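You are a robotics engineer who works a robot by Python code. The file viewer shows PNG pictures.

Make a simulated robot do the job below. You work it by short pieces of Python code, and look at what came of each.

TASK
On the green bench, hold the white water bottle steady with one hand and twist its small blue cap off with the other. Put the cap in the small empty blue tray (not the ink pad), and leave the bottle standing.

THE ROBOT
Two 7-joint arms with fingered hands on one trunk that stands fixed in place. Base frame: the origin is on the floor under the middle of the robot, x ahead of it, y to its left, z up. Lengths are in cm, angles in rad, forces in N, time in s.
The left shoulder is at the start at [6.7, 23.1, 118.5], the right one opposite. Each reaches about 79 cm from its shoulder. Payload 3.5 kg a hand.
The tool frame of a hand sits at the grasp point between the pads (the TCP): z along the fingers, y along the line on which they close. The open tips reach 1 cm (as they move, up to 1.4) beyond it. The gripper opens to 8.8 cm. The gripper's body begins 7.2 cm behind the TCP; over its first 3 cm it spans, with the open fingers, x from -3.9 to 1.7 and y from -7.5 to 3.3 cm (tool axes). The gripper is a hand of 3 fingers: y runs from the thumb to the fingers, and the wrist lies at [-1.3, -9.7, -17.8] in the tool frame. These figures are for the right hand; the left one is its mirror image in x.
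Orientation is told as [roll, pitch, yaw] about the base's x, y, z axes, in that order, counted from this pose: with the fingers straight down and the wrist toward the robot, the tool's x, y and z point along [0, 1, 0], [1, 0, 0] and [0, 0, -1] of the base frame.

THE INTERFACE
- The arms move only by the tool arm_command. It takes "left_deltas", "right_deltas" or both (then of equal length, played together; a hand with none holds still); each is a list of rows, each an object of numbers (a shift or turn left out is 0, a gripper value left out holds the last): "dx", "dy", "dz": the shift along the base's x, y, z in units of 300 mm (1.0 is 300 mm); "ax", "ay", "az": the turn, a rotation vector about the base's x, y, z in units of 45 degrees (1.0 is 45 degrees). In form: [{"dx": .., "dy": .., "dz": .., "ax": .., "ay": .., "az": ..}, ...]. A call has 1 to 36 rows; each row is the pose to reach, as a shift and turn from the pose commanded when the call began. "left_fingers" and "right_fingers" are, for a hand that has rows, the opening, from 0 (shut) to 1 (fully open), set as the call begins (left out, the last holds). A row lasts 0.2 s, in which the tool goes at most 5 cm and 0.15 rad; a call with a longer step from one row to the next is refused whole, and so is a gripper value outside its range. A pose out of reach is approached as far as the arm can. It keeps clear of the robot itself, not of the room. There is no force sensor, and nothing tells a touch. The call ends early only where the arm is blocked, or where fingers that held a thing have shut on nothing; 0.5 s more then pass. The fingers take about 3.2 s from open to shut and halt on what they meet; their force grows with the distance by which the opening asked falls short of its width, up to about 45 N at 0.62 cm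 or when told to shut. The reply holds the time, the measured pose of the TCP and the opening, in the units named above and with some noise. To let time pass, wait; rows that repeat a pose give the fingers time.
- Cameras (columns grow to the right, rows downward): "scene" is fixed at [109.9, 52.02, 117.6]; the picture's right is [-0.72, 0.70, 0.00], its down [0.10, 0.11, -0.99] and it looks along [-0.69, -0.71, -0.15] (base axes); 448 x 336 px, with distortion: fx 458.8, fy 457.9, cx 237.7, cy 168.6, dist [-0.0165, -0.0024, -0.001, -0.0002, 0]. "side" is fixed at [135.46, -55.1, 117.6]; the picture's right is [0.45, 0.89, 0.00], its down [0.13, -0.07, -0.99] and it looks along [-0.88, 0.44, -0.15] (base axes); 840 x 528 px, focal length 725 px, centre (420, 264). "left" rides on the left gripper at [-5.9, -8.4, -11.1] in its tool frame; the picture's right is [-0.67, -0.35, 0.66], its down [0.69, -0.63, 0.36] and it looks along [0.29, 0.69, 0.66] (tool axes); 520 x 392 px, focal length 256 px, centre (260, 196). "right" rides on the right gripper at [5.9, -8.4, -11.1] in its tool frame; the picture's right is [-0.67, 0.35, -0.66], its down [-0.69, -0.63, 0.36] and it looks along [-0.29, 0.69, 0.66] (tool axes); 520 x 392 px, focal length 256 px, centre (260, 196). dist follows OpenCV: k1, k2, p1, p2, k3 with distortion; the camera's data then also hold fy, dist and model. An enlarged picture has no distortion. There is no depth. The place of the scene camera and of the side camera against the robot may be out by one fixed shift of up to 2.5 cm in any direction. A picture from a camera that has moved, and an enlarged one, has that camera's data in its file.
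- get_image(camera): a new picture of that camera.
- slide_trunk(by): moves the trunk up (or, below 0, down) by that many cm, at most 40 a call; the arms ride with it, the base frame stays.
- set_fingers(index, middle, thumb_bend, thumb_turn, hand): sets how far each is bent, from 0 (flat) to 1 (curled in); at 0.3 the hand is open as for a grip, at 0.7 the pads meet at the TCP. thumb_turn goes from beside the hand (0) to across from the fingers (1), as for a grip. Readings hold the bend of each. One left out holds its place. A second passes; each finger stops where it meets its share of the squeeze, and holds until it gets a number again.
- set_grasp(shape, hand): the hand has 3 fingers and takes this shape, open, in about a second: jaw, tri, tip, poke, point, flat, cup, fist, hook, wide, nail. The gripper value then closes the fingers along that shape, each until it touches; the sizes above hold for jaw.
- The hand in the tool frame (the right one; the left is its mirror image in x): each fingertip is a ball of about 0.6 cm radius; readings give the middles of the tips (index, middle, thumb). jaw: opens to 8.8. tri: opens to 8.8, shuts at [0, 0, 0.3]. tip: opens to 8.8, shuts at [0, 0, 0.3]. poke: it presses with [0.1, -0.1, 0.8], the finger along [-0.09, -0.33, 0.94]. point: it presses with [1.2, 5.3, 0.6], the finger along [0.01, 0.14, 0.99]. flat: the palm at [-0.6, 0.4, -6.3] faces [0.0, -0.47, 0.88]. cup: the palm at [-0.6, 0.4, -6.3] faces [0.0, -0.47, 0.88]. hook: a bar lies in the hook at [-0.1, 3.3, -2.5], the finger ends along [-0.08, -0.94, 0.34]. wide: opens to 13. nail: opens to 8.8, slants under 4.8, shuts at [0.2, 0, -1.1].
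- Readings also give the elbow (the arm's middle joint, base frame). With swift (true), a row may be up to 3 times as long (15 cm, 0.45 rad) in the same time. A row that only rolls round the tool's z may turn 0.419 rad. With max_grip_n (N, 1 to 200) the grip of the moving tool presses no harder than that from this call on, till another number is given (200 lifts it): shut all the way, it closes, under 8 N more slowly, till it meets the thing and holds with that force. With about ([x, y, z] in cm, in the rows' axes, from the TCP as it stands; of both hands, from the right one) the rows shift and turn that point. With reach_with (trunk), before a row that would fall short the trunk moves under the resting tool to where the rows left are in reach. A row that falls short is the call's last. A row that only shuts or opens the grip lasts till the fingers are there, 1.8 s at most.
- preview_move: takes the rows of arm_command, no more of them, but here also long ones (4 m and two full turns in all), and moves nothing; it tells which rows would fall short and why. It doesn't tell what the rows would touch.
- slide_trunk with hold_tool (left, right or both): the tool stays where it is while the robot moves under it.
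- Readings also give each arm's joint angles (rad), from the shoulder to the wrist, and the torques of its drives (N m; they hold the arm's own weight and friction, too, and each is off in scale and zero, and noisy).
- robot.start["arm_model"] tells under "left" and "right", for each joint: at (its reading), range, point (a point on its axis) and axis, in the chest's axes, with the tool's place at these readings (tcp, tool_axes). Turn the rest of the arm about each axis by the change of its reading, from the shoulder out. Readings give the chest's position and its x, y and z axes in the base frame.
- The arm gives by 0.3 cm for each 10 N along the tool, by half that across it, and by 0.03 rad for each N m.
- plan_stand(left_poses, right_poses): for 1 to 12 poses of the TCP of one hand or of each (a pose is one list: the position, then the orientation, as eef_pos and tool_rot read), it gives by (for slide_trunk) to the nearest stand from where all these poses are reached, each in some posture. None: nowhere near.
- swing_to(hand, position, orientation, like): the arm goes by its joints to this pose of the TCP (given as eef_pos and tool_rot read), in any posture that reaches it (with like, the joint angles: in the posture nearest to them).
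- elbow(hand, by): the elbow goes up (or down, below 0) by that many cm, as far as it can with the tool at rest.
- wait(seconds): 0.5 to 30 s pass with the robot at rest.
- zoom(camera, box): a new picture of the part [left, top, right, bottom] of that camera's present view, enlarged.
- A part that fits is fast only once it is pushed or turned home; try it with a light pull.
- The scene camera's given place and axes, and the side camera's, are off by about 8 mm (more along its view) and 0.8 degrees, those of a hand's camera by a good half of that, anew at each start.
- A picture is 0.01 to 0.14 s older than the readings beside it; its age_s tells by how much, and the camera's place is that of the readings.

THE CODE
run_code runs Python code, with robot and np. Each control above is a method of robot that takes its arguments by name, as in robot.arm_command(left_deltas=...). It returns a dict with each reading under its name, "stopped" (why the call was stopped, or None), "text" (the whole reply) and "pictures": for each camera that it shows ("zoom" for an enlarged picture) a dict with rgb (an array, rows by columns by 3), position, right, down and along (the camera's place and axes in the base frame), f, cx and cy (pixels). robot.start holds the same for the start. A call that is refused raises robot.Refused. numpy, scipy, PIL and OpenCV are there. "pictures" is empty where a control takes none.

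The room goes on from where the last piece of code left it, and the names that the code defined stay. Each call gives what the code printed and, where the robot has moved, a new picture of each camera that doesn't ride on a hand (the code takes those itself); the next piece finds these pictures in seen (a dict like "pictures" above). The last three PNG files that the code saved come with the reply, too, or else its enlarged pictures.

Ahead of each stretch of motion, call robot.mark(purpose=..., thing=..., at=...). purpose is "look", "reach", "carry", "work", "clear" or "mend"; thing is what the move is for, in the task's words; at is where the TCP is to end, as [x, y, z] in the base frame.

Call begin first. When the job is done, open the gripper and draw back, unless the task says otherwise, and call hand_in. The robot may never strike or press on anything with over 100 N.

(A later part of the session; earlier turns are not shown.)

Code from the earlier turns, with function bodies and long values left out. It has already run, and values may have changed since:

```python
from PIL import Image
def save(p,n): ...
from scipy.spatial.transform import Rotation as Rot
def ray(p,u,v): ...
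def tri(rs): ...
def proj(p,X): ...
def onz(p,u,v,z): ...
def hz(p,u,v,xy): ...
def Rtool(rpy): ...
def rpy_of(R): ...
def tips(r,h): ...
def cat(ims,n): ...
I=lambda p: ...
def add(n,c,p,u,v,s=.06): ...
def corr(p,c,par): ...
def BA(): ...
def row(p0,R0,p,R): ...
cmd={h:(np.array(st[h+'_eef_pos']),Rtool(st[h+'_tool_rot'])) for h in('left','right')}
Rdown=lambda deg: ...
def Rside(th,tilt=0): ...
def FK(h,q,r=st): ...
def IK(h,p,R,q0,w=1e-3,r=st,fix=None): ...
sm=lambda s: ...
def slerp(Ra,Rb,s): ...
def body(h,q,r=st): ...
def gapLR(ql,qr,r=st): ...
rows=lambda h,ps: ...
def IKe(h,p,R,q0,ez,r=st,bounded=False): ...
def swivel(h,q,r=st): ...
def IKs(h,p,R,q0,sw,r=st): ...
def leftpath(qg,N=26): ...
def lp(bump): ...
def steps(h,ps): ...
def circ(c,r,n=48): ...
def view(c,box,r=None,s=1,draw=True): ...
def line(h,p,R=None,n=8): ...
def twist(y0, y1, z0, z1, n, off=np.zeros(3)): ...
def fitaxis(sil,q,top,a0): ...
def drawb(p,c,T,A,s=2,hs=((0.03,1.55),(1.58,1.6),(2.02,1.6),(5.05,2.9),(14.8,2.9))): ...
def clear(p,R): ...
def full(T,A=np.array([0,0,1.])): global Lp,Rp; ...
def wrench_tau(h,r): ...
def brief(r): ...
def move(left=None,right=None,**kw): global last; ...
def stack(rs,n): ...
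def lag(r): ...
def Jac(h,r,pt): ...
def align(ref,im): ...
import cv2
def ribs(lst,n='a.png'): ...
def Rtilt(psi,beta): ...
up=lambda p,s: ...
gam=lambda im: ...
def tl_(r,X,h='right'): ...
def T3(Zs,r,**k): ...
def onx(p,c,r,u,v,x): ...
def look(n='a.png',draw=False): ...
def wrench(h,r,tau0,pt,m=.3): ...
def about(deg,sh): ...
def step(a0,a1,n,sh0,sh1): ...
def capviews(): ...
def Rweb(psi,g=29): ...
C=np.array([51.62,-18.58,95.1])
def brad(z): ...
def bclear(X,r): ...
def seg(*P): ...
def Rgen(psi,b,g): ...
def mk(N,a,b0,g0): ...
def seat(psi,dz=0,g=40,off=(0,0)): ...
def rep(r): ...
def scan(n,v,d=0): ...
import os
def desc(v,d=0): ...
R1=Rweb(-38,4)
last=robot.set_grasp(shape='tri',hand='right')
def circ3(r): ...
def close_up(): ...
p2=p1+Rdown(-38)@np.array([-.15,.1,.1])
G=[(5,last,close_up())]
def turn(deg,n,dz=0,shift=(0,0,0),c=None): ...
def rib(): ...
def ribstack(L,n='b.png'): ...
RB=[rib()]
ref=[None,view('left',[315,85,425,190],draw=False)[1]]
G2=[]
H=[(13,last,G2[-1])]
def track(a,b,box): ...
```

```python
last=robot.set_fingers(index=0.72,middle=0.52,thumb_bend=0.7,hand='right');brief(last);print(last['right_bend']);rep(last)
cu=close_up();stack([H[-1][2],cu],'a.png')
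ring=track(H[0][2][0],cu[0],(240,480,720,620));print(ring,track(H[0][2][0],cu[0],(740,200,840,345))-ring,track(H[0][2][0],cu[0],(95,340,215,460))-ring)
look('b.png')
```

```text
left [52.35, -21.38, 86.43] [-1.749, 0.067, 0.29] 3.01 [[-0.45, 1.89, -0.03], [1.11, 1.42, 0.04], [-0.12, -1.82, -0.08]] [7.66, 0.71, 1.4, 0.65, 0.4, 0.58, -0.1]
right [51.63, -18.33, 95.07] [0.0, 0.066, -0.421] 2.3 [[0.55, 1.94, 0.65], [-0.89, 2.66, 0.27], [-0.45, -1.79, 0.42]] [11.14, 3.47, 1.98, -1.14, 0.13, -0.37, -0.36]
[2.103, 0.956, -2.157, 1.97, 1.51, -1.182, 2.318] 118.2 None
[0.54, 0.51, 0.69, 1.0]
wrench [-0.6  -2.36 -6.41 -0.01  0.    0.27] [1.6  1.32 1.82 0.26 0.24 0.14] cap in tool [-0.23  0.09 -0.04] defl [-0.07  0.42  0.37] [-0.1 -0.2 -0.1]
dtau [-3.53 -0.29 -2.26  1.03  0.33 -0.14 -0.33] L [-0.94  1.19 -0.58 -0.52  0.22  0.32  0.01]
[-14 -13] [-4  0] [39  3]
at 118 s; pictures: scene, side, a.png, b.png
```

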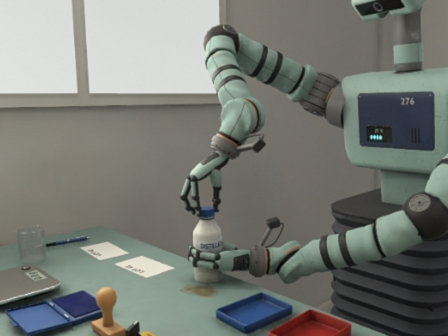

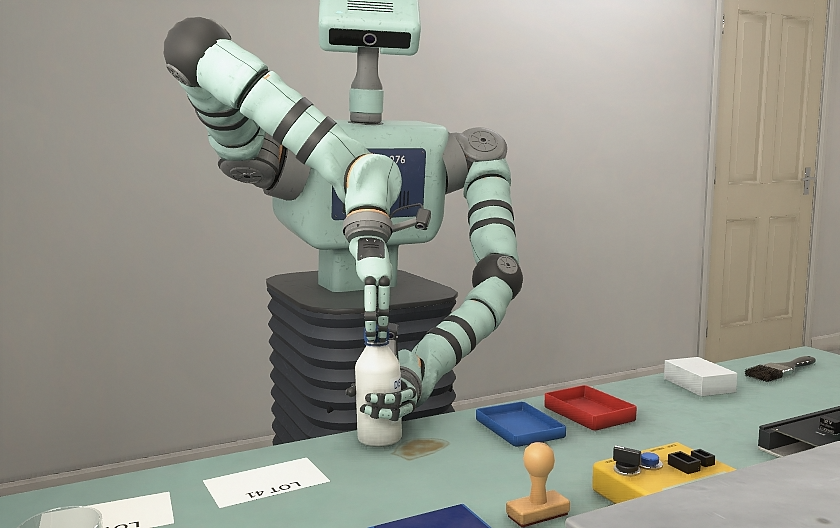

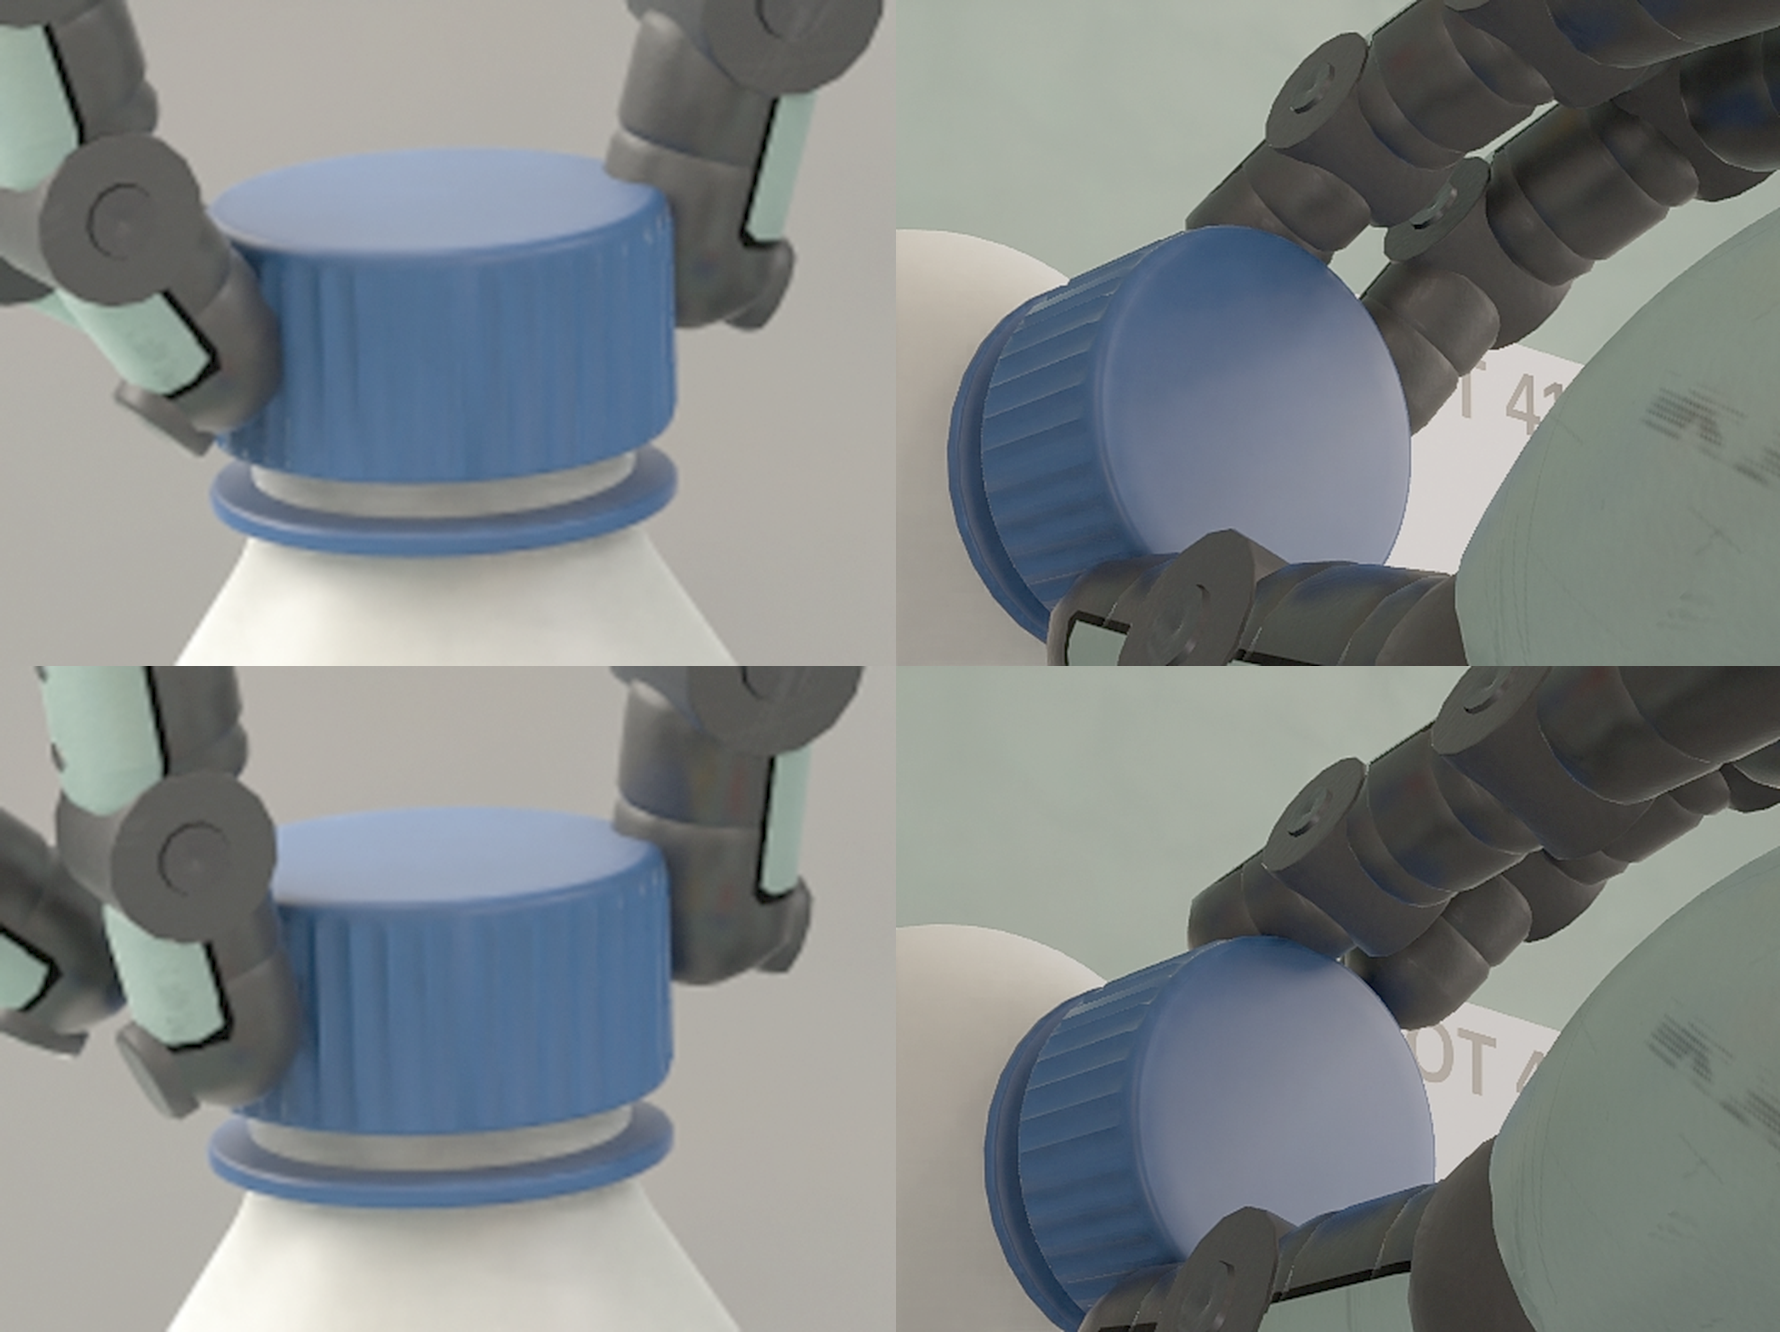

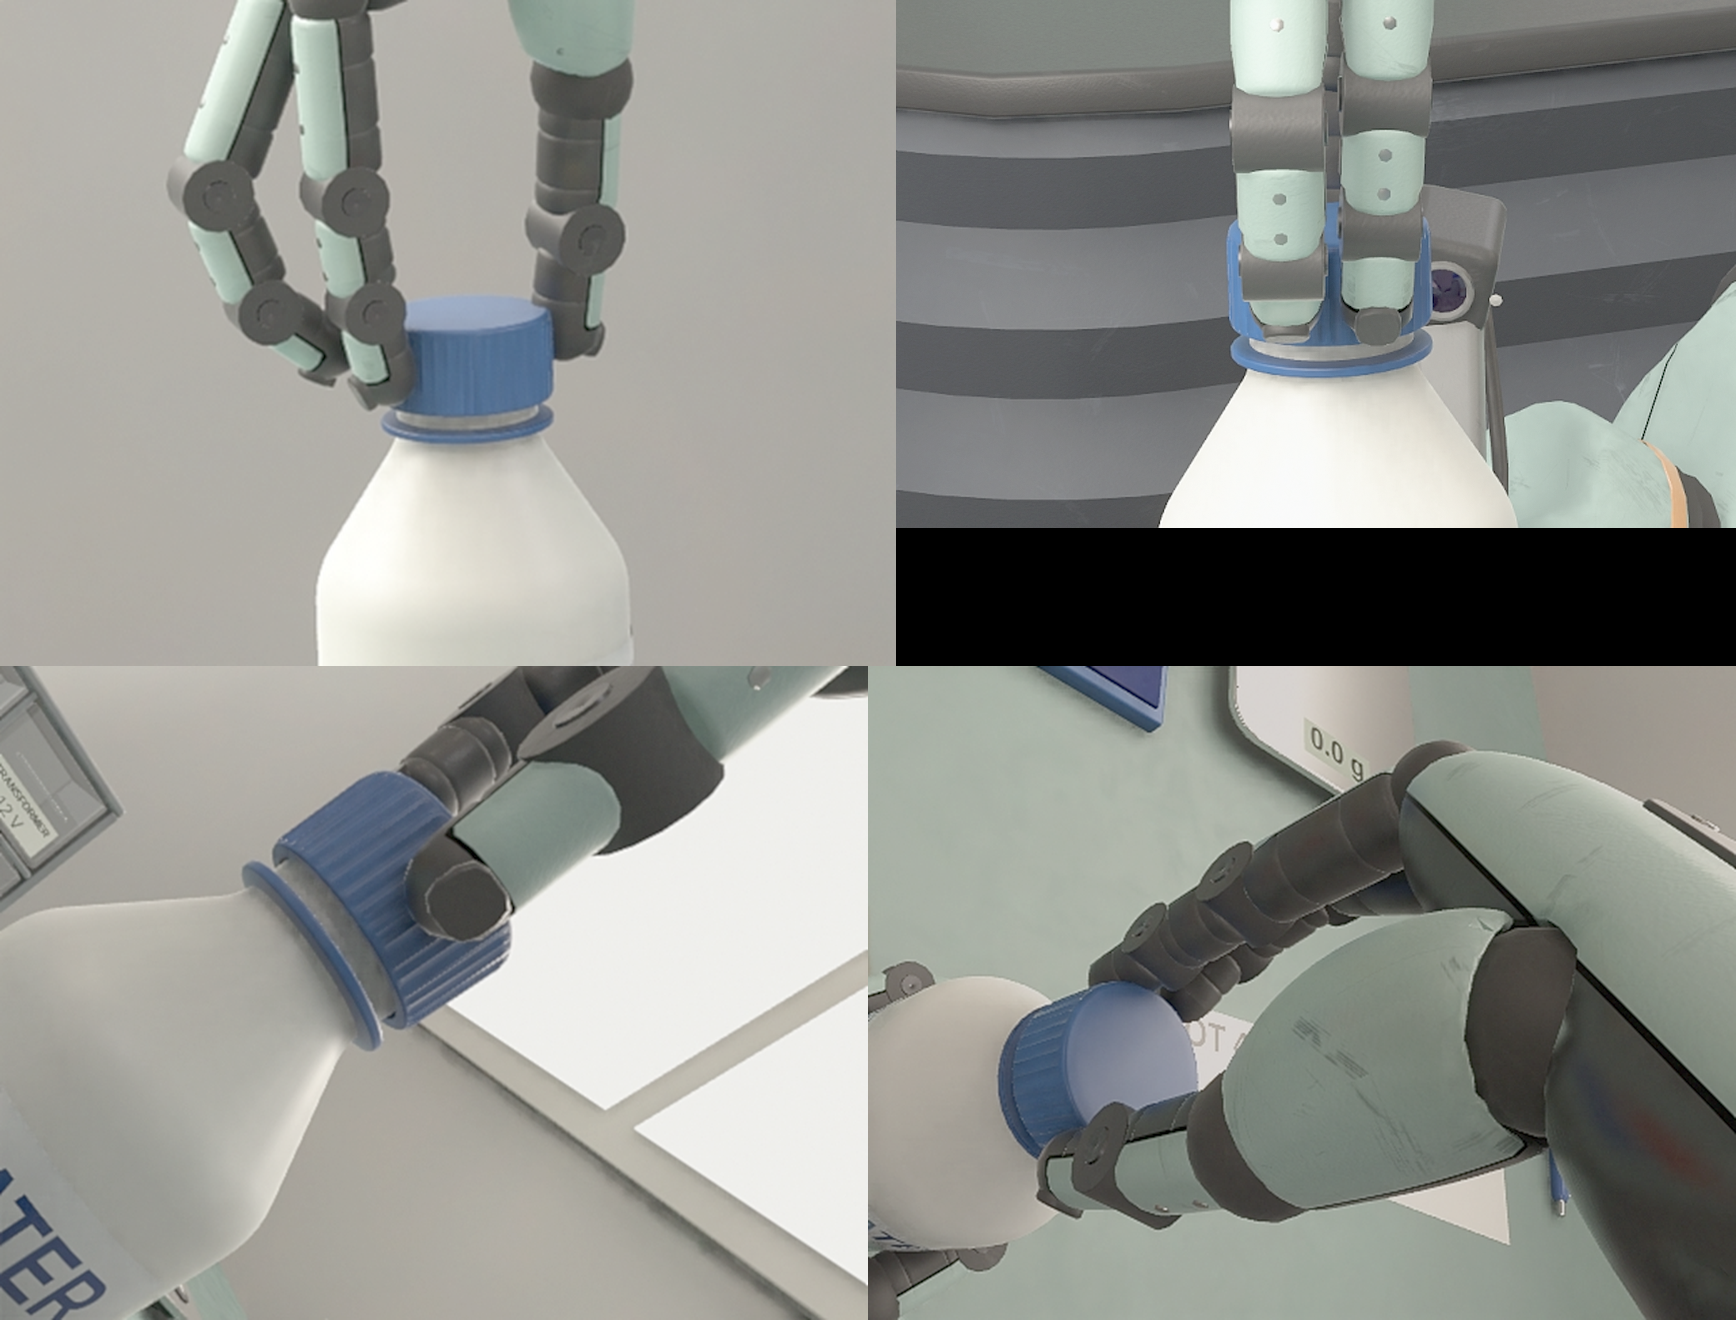

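```python
def lv():return [None,view('left',[315,85,425,190],draw=False)[1]]
LV=[lv()];CU=[];LG=[]
for i in range(3):
    move(right=turn(8,1));rep(last);LG.append(last);LV.append(lv());CU.append(close_up())
    t=np.array(last['right_fingertips'])
    if t[2,0]-t[0,0]>.6 or np.linalg.norm(t[0]-t[2])<3.2:break
ribs(LV,'b.png');stack(CU,'a.png')
```

```text
left [52.36, -21.4, 86.43] [-1.749, 0.067, 0.29] 3.01 [[-0.45, 1.89, -0.03], [1.11, 1.42, 0.04], [-0.12, -1.82, -0.08]] [7.74, -0.27, 1.27, 0.44, 0.34, 0.58, -0.04]
right [51.6, -18.56, 95.09] [-0.006, 0.063, -0.282] 2.27 [[0.55, 1.94, 0.65], [-0.9, 2.62, 0.33], [-0.28, -1.8, 0.5]] [10.96, 3.63, 2.59, -1.93, -0.06, -0.5, -0.34]
[2.08, 1.002, -2.14, 1.99, 1.433, -1.119, 2.178] 118.9 None
wrench [ 0.96 -1.95 -5.84 -0.06  0.06  0.23] [1.63 1.35 1.87 0.25 0.24 0.14] cap in tool [-0.01  0.02 -0.01] defl [-0.12  0.17  0.39] [-0.4 -0.3 -0.1]
dtau [-3.71 -0.13 -1.65  0.24  0.14 -0.27 -0.31] L [-0.86  0.21 -0.71 -0.73  0.16  0.32  0.07]
left [52.37, -21.39, 86.43] [-1.748, 0.066, 0.291] 3.01 [[-0.45, 1.89, -0.03], [1.11, 1.42, 0.04], [-0.12, -1.82, -0.08]] [7.63, -0.27, 1.29, 0.42, 0.41, 0.62, -0.06]
right [51.58, -18.59, 95.12] [0.001, 0.065, -0.146] 2.26 [[0.55, 1.94, 0.65], [-0.9, 2.62, 0.33], [-0.07, -1.77, 0.53]] [11.61, 3.42, 3.26, -1.94, -0.14, -0.43, -0.39]
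[2.058, 1.054, -2.119, 2.004, 1.372, -1.035, 2.018] 119.6 None
wrench [ 0.72 -1.11 -4.4  -0.06  0.1   0.32] [1.67 1.39 1.9  0.25 0.25 0.13] cap in tool [0.02 0.04 0.02] defl [-0.16  0.13  0.42] [ 0.  -0.3 -0.4]
dtau [-3.06 -0.34 -0.98  0.23  0.06 -0.2  -0.36] L [-0.97  0.21 -0.69 -0.75  0.23  0.36  0.05]
left [52.41, -21.63, 86.52] [-1.747, 0.066, 0.289] 3.01 [[-0.45, 1.89, -0.03], [1.08, 1.31, 0.04], [-0.12, -1.82, -0.08]] [7.06, 1.54, 1.22, 0.57, 0.6, 0.54, -0.02]
right [51.58, -18.53, 95.12] [-0.003, 0.07, -0.005] 2.11 [[0.55, 1.94, 0.65], [-0.9, 2.62, 0.33], [-0.01, -1.67, 0.56]] [11.91, 4.29, 3.03, -2.58, -0.34, -0.98, -0.32]
[2.039, 1.093, -2.105, 2.004, 1.339, -0.949, 1.836] 120.2 None
wrench [ 0.89 -3.02 -2.86 -0.14 -0.02  0.14] [1.71 1.42 1.93 0.25 0.25 0.13] cap in tool [-0.05  0.04  0.02] defl [-0.18  0.17  0.42] [-0.2  0.  -0.3]
dtau [-2.76  0.53 -1.21 -0.41 -0.14 -0.75 -0.29] L [-1.54  2.02 -0.76 -0.6   0.42  0.28  0.09]
[-0.01  0.01]
[0.3  0.45]
[-0.17 -0.17]
[6.89 7.78]
at 120 s; pictures: scene, side, a.png
```

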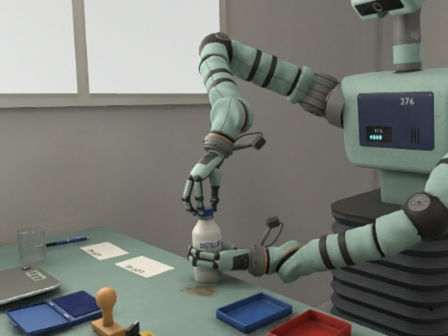

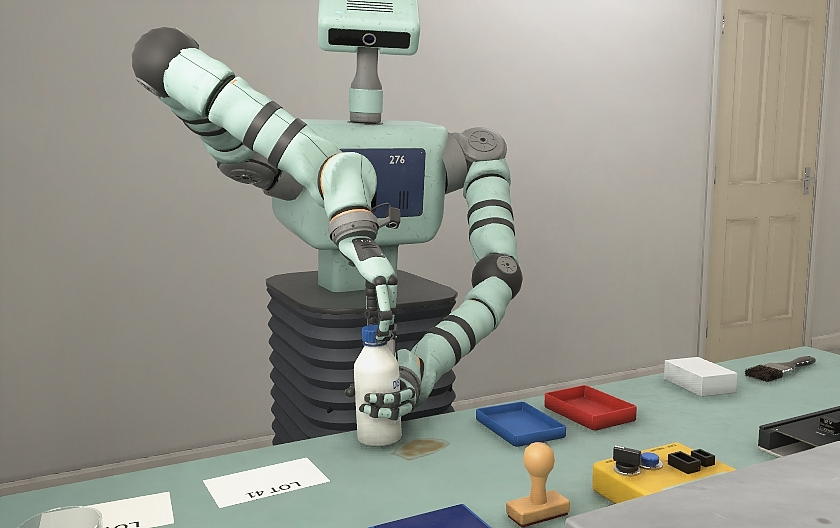

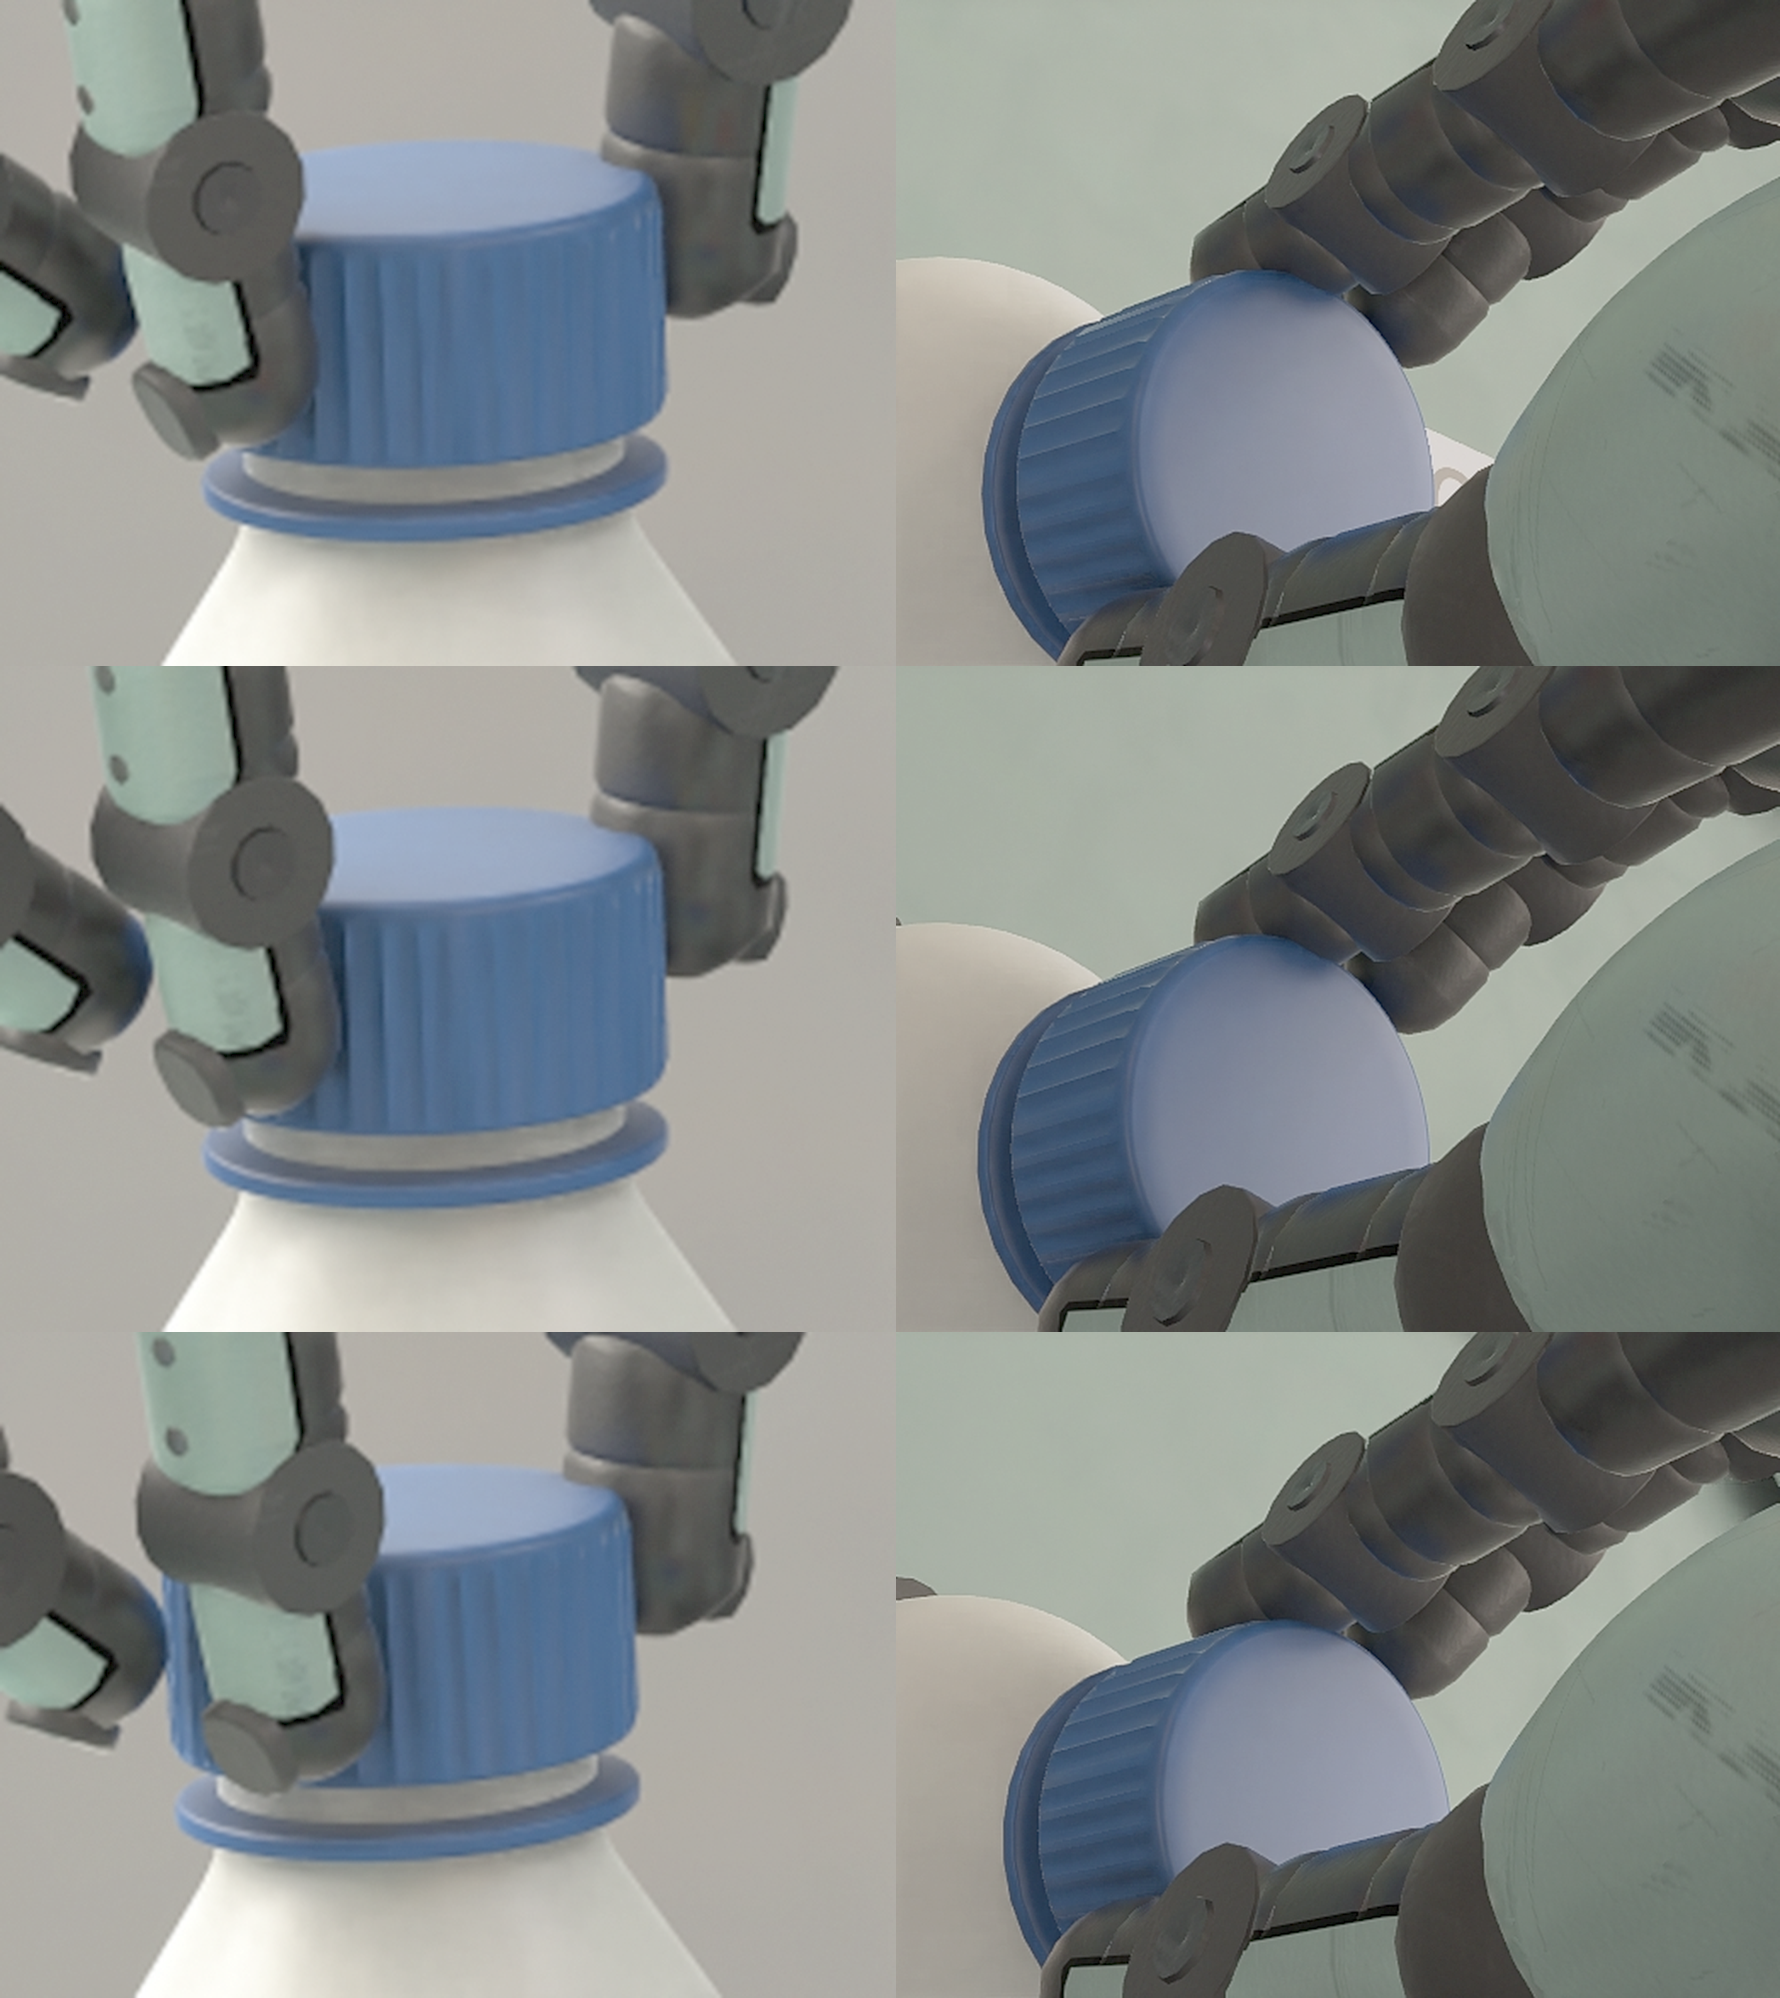

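View b.png

```text
The path b.png is not an absolute path, it should start with `/`. Maybe you meant /b.png?
```

```python
ribs([LV[0],LV[2],LV[3]],'c.png');print(os.getcwd())
```

```text
[-0.01  0.01]
[-0.17 -0.17]
[6.89 7.78]
/workdir/runs/start0
at 120 s; pictures: c.png
```

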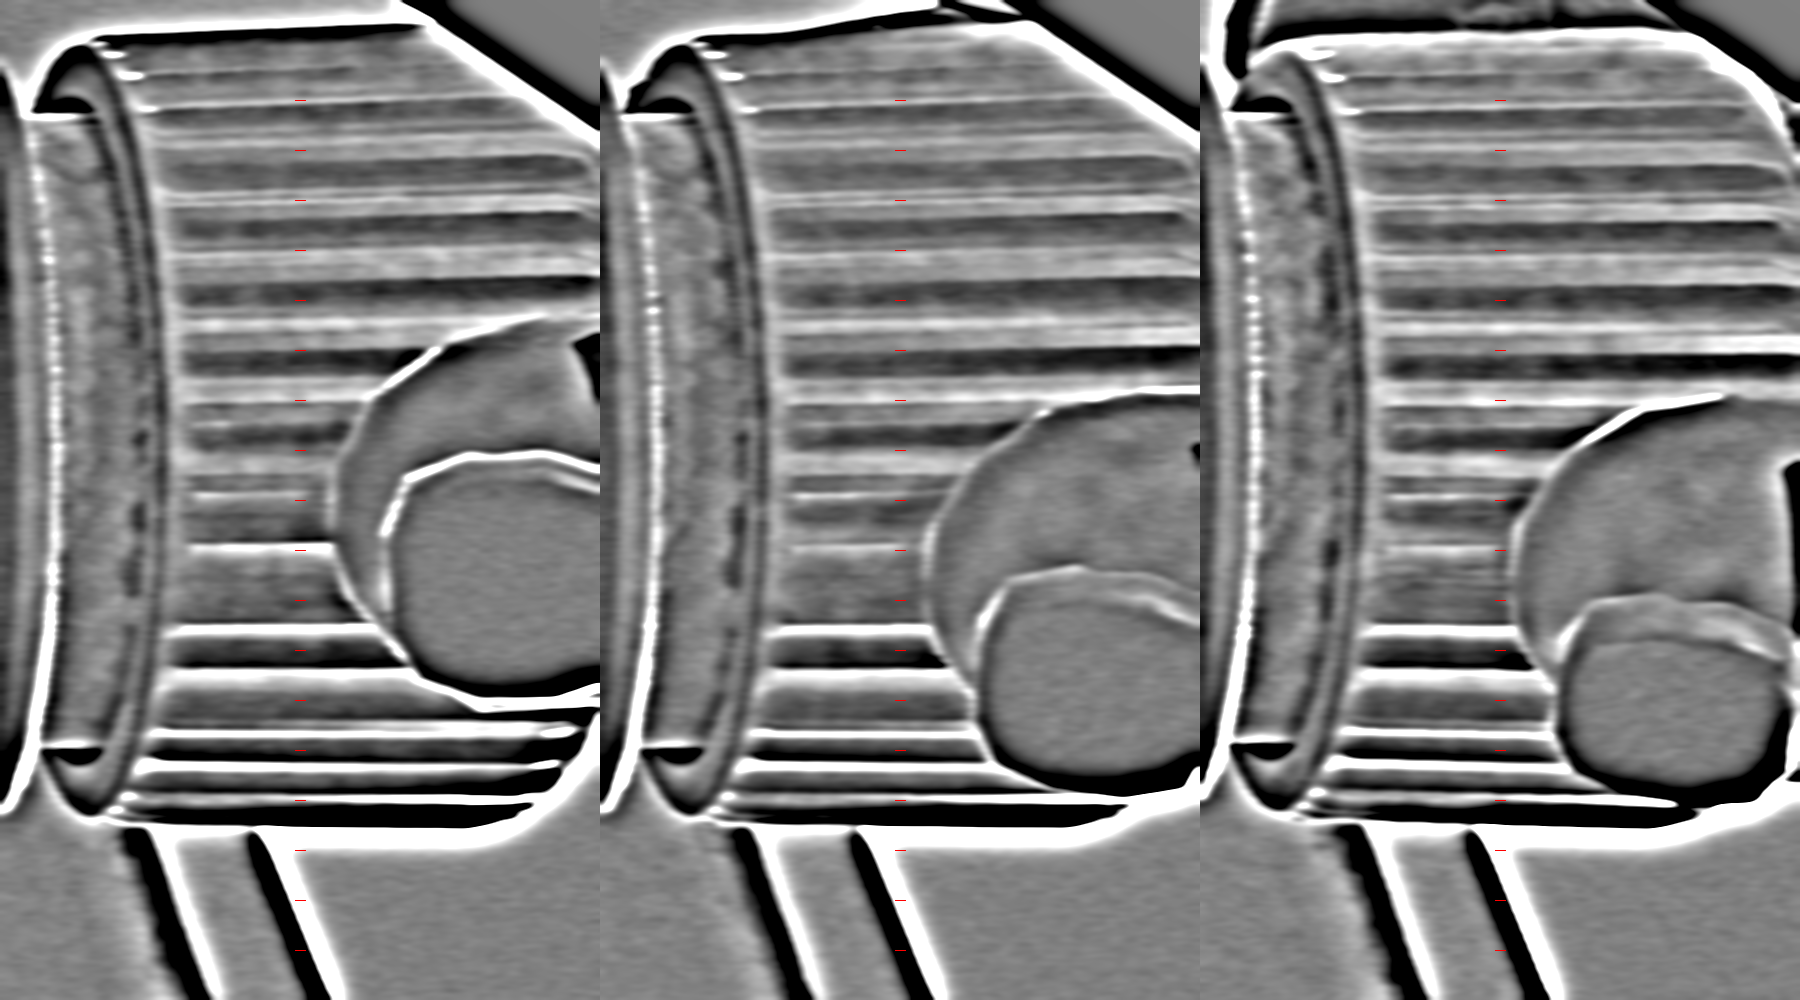

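```python
robot.mark(purpose='mend',thing='small blue cap',at=cmd['right'][0].round(1).tolist())
move(right=[cmd['right']],right_fingers=.7)
a=view('side',[343,378,383,406],draw=False)[1];b=view('scene',[184,246,208,264],s=2,draw=False)[1]
im=robot.get_image(camera='left')['pictures']['left'];c=I(im).resize((1040,784))
d=view('left',[230,200,370,305],s=2,draw=False)[1]
stack([[gam(a),gam(b)],[gam(c),gam(d)]],'a.png')
```

```text
left [52.41, -21.47, 86.45] [-1.751, 0.071, 0.287] 3.02 [[-0.45, 1.89, -0.03], [1.08, 1.31, 0.04], [-0.12, -1.82, -0.08]] [7.91, -0.77, 1.17, 0.85, 0.2, 0.52, -0.29]
right [51.57, -18.59, 94.83] [-0.003, 0.072, -0.003] 6.66 [[0.71, 3.69, 0.24], [-0.79, 4.85, 0.28], [-0.01, -3.76, 0.18]] [13.42, 2.29, 5.08, -1.78, -0.23, 0.02, 0.02]
[2.035, 1.096, -2.107, 2.004, 1.333, -0.944, 1.831] 121.9 None
at 122 s; pictures: scene, side
```

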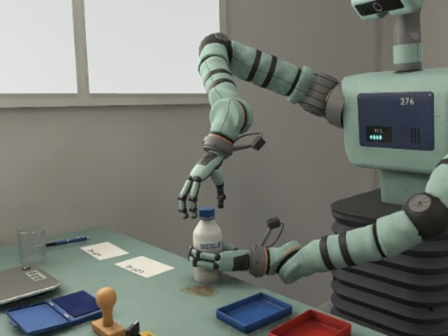

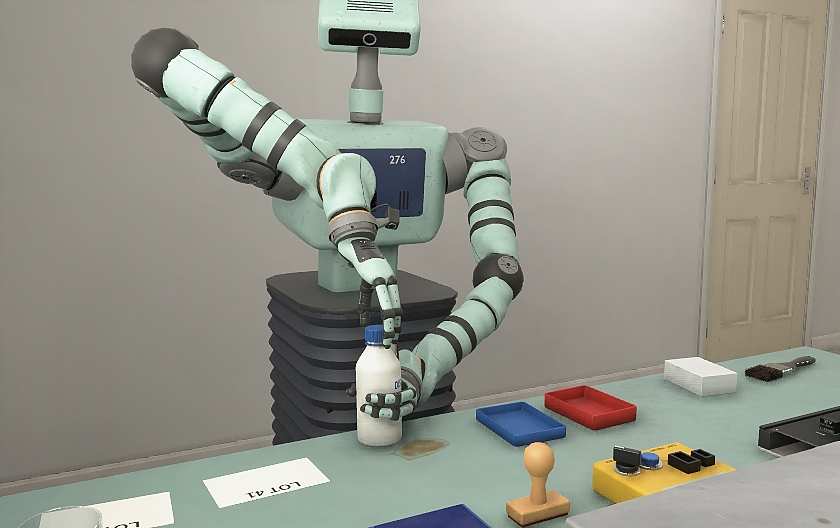

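View /workdir/runs/start0/a.png

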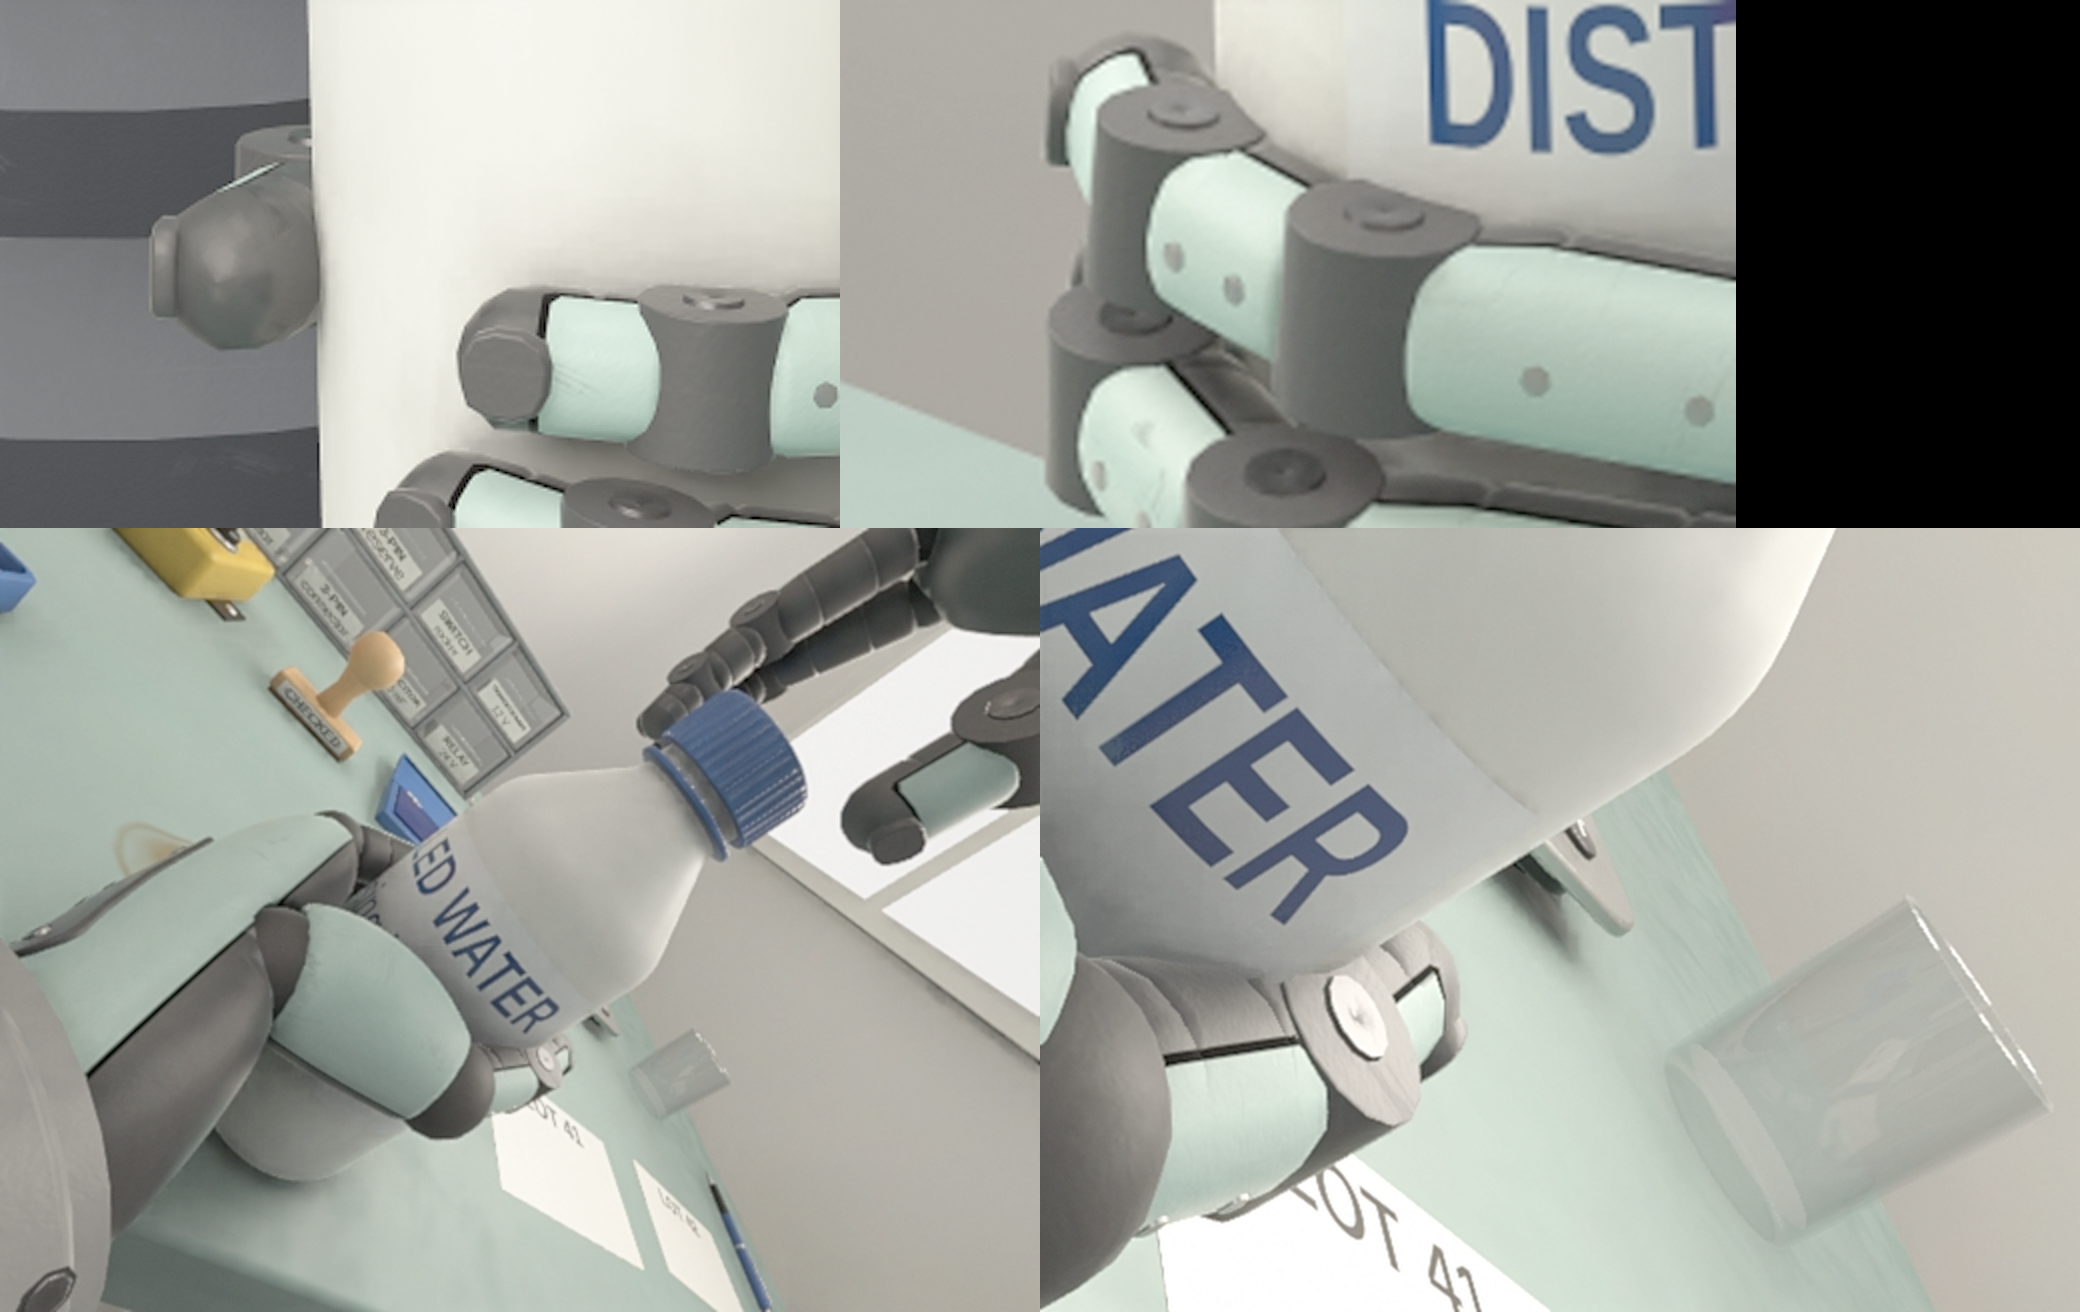

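```python
al=np.array([0,.883,.469]);locP=np.array([-.6,.4,-6.3])-.7*al
def palm(psi,dz=0,g=-28,b=0,off=(0,0)):
    R=Rdown(psi)@Rot.from_rotvec([0,np.radians(b),0]).as_matrix()@Rot.from_rotvec([np.radians(g),0,0]).as_matrix()
    return (np.array(C)+[0,0,dz]+Rdown(psi)@np.array([off[0],off[1],0])-R@locP,R)
for a0 in(30,):
    ps=[palm(a0,2)]+[palm(a,-1.5) for a in range(a0,150,15)]
    print(robot.preview_move(right_deltas=rows('right',ps))['text'])
for a in(20,30,40,90):
    p,R=palm(a);print(a,p.round(1),(p+R@[5.9,-8.4,-11.1]).round(1),(p+R@[-1.3,-9.7,-17.8]).round(1))
print(np.array(last['left_eef_pos'])+Rtool(last['left_tool_rot'])@[-5.9,-8.4,-11.1])
look(draw=True)
```

```text
every row is in reach
right fingertips at the last pose, as now bent (base frame): [[45.9, -14.7, 89.5], [46.2, -12.9, 90.0], [51.1, -18.9, 86.0]]
20 [ 54.5 -16.9  89.3] [ 40.6 -15.7  95.2] [ 39.1 -23.9 100.5]
30 [ 54.2 -16.4  89.3] [ 40.3 -17.6  95.2] [ 40.2 -26.  100.5]
40 [ 53.8 -16.   89.3] [ 40.3 -19.6  95.2] [ 41.6 -27.9 100.5]
90 [ 51.  -15.3  89.3] [ 45.1 -27.9  95.2] [ 52.3 -32.2 100.5]
[ 41.24 -12.28  90.85]
at 122 s; pictures: scene, side, a.png
```

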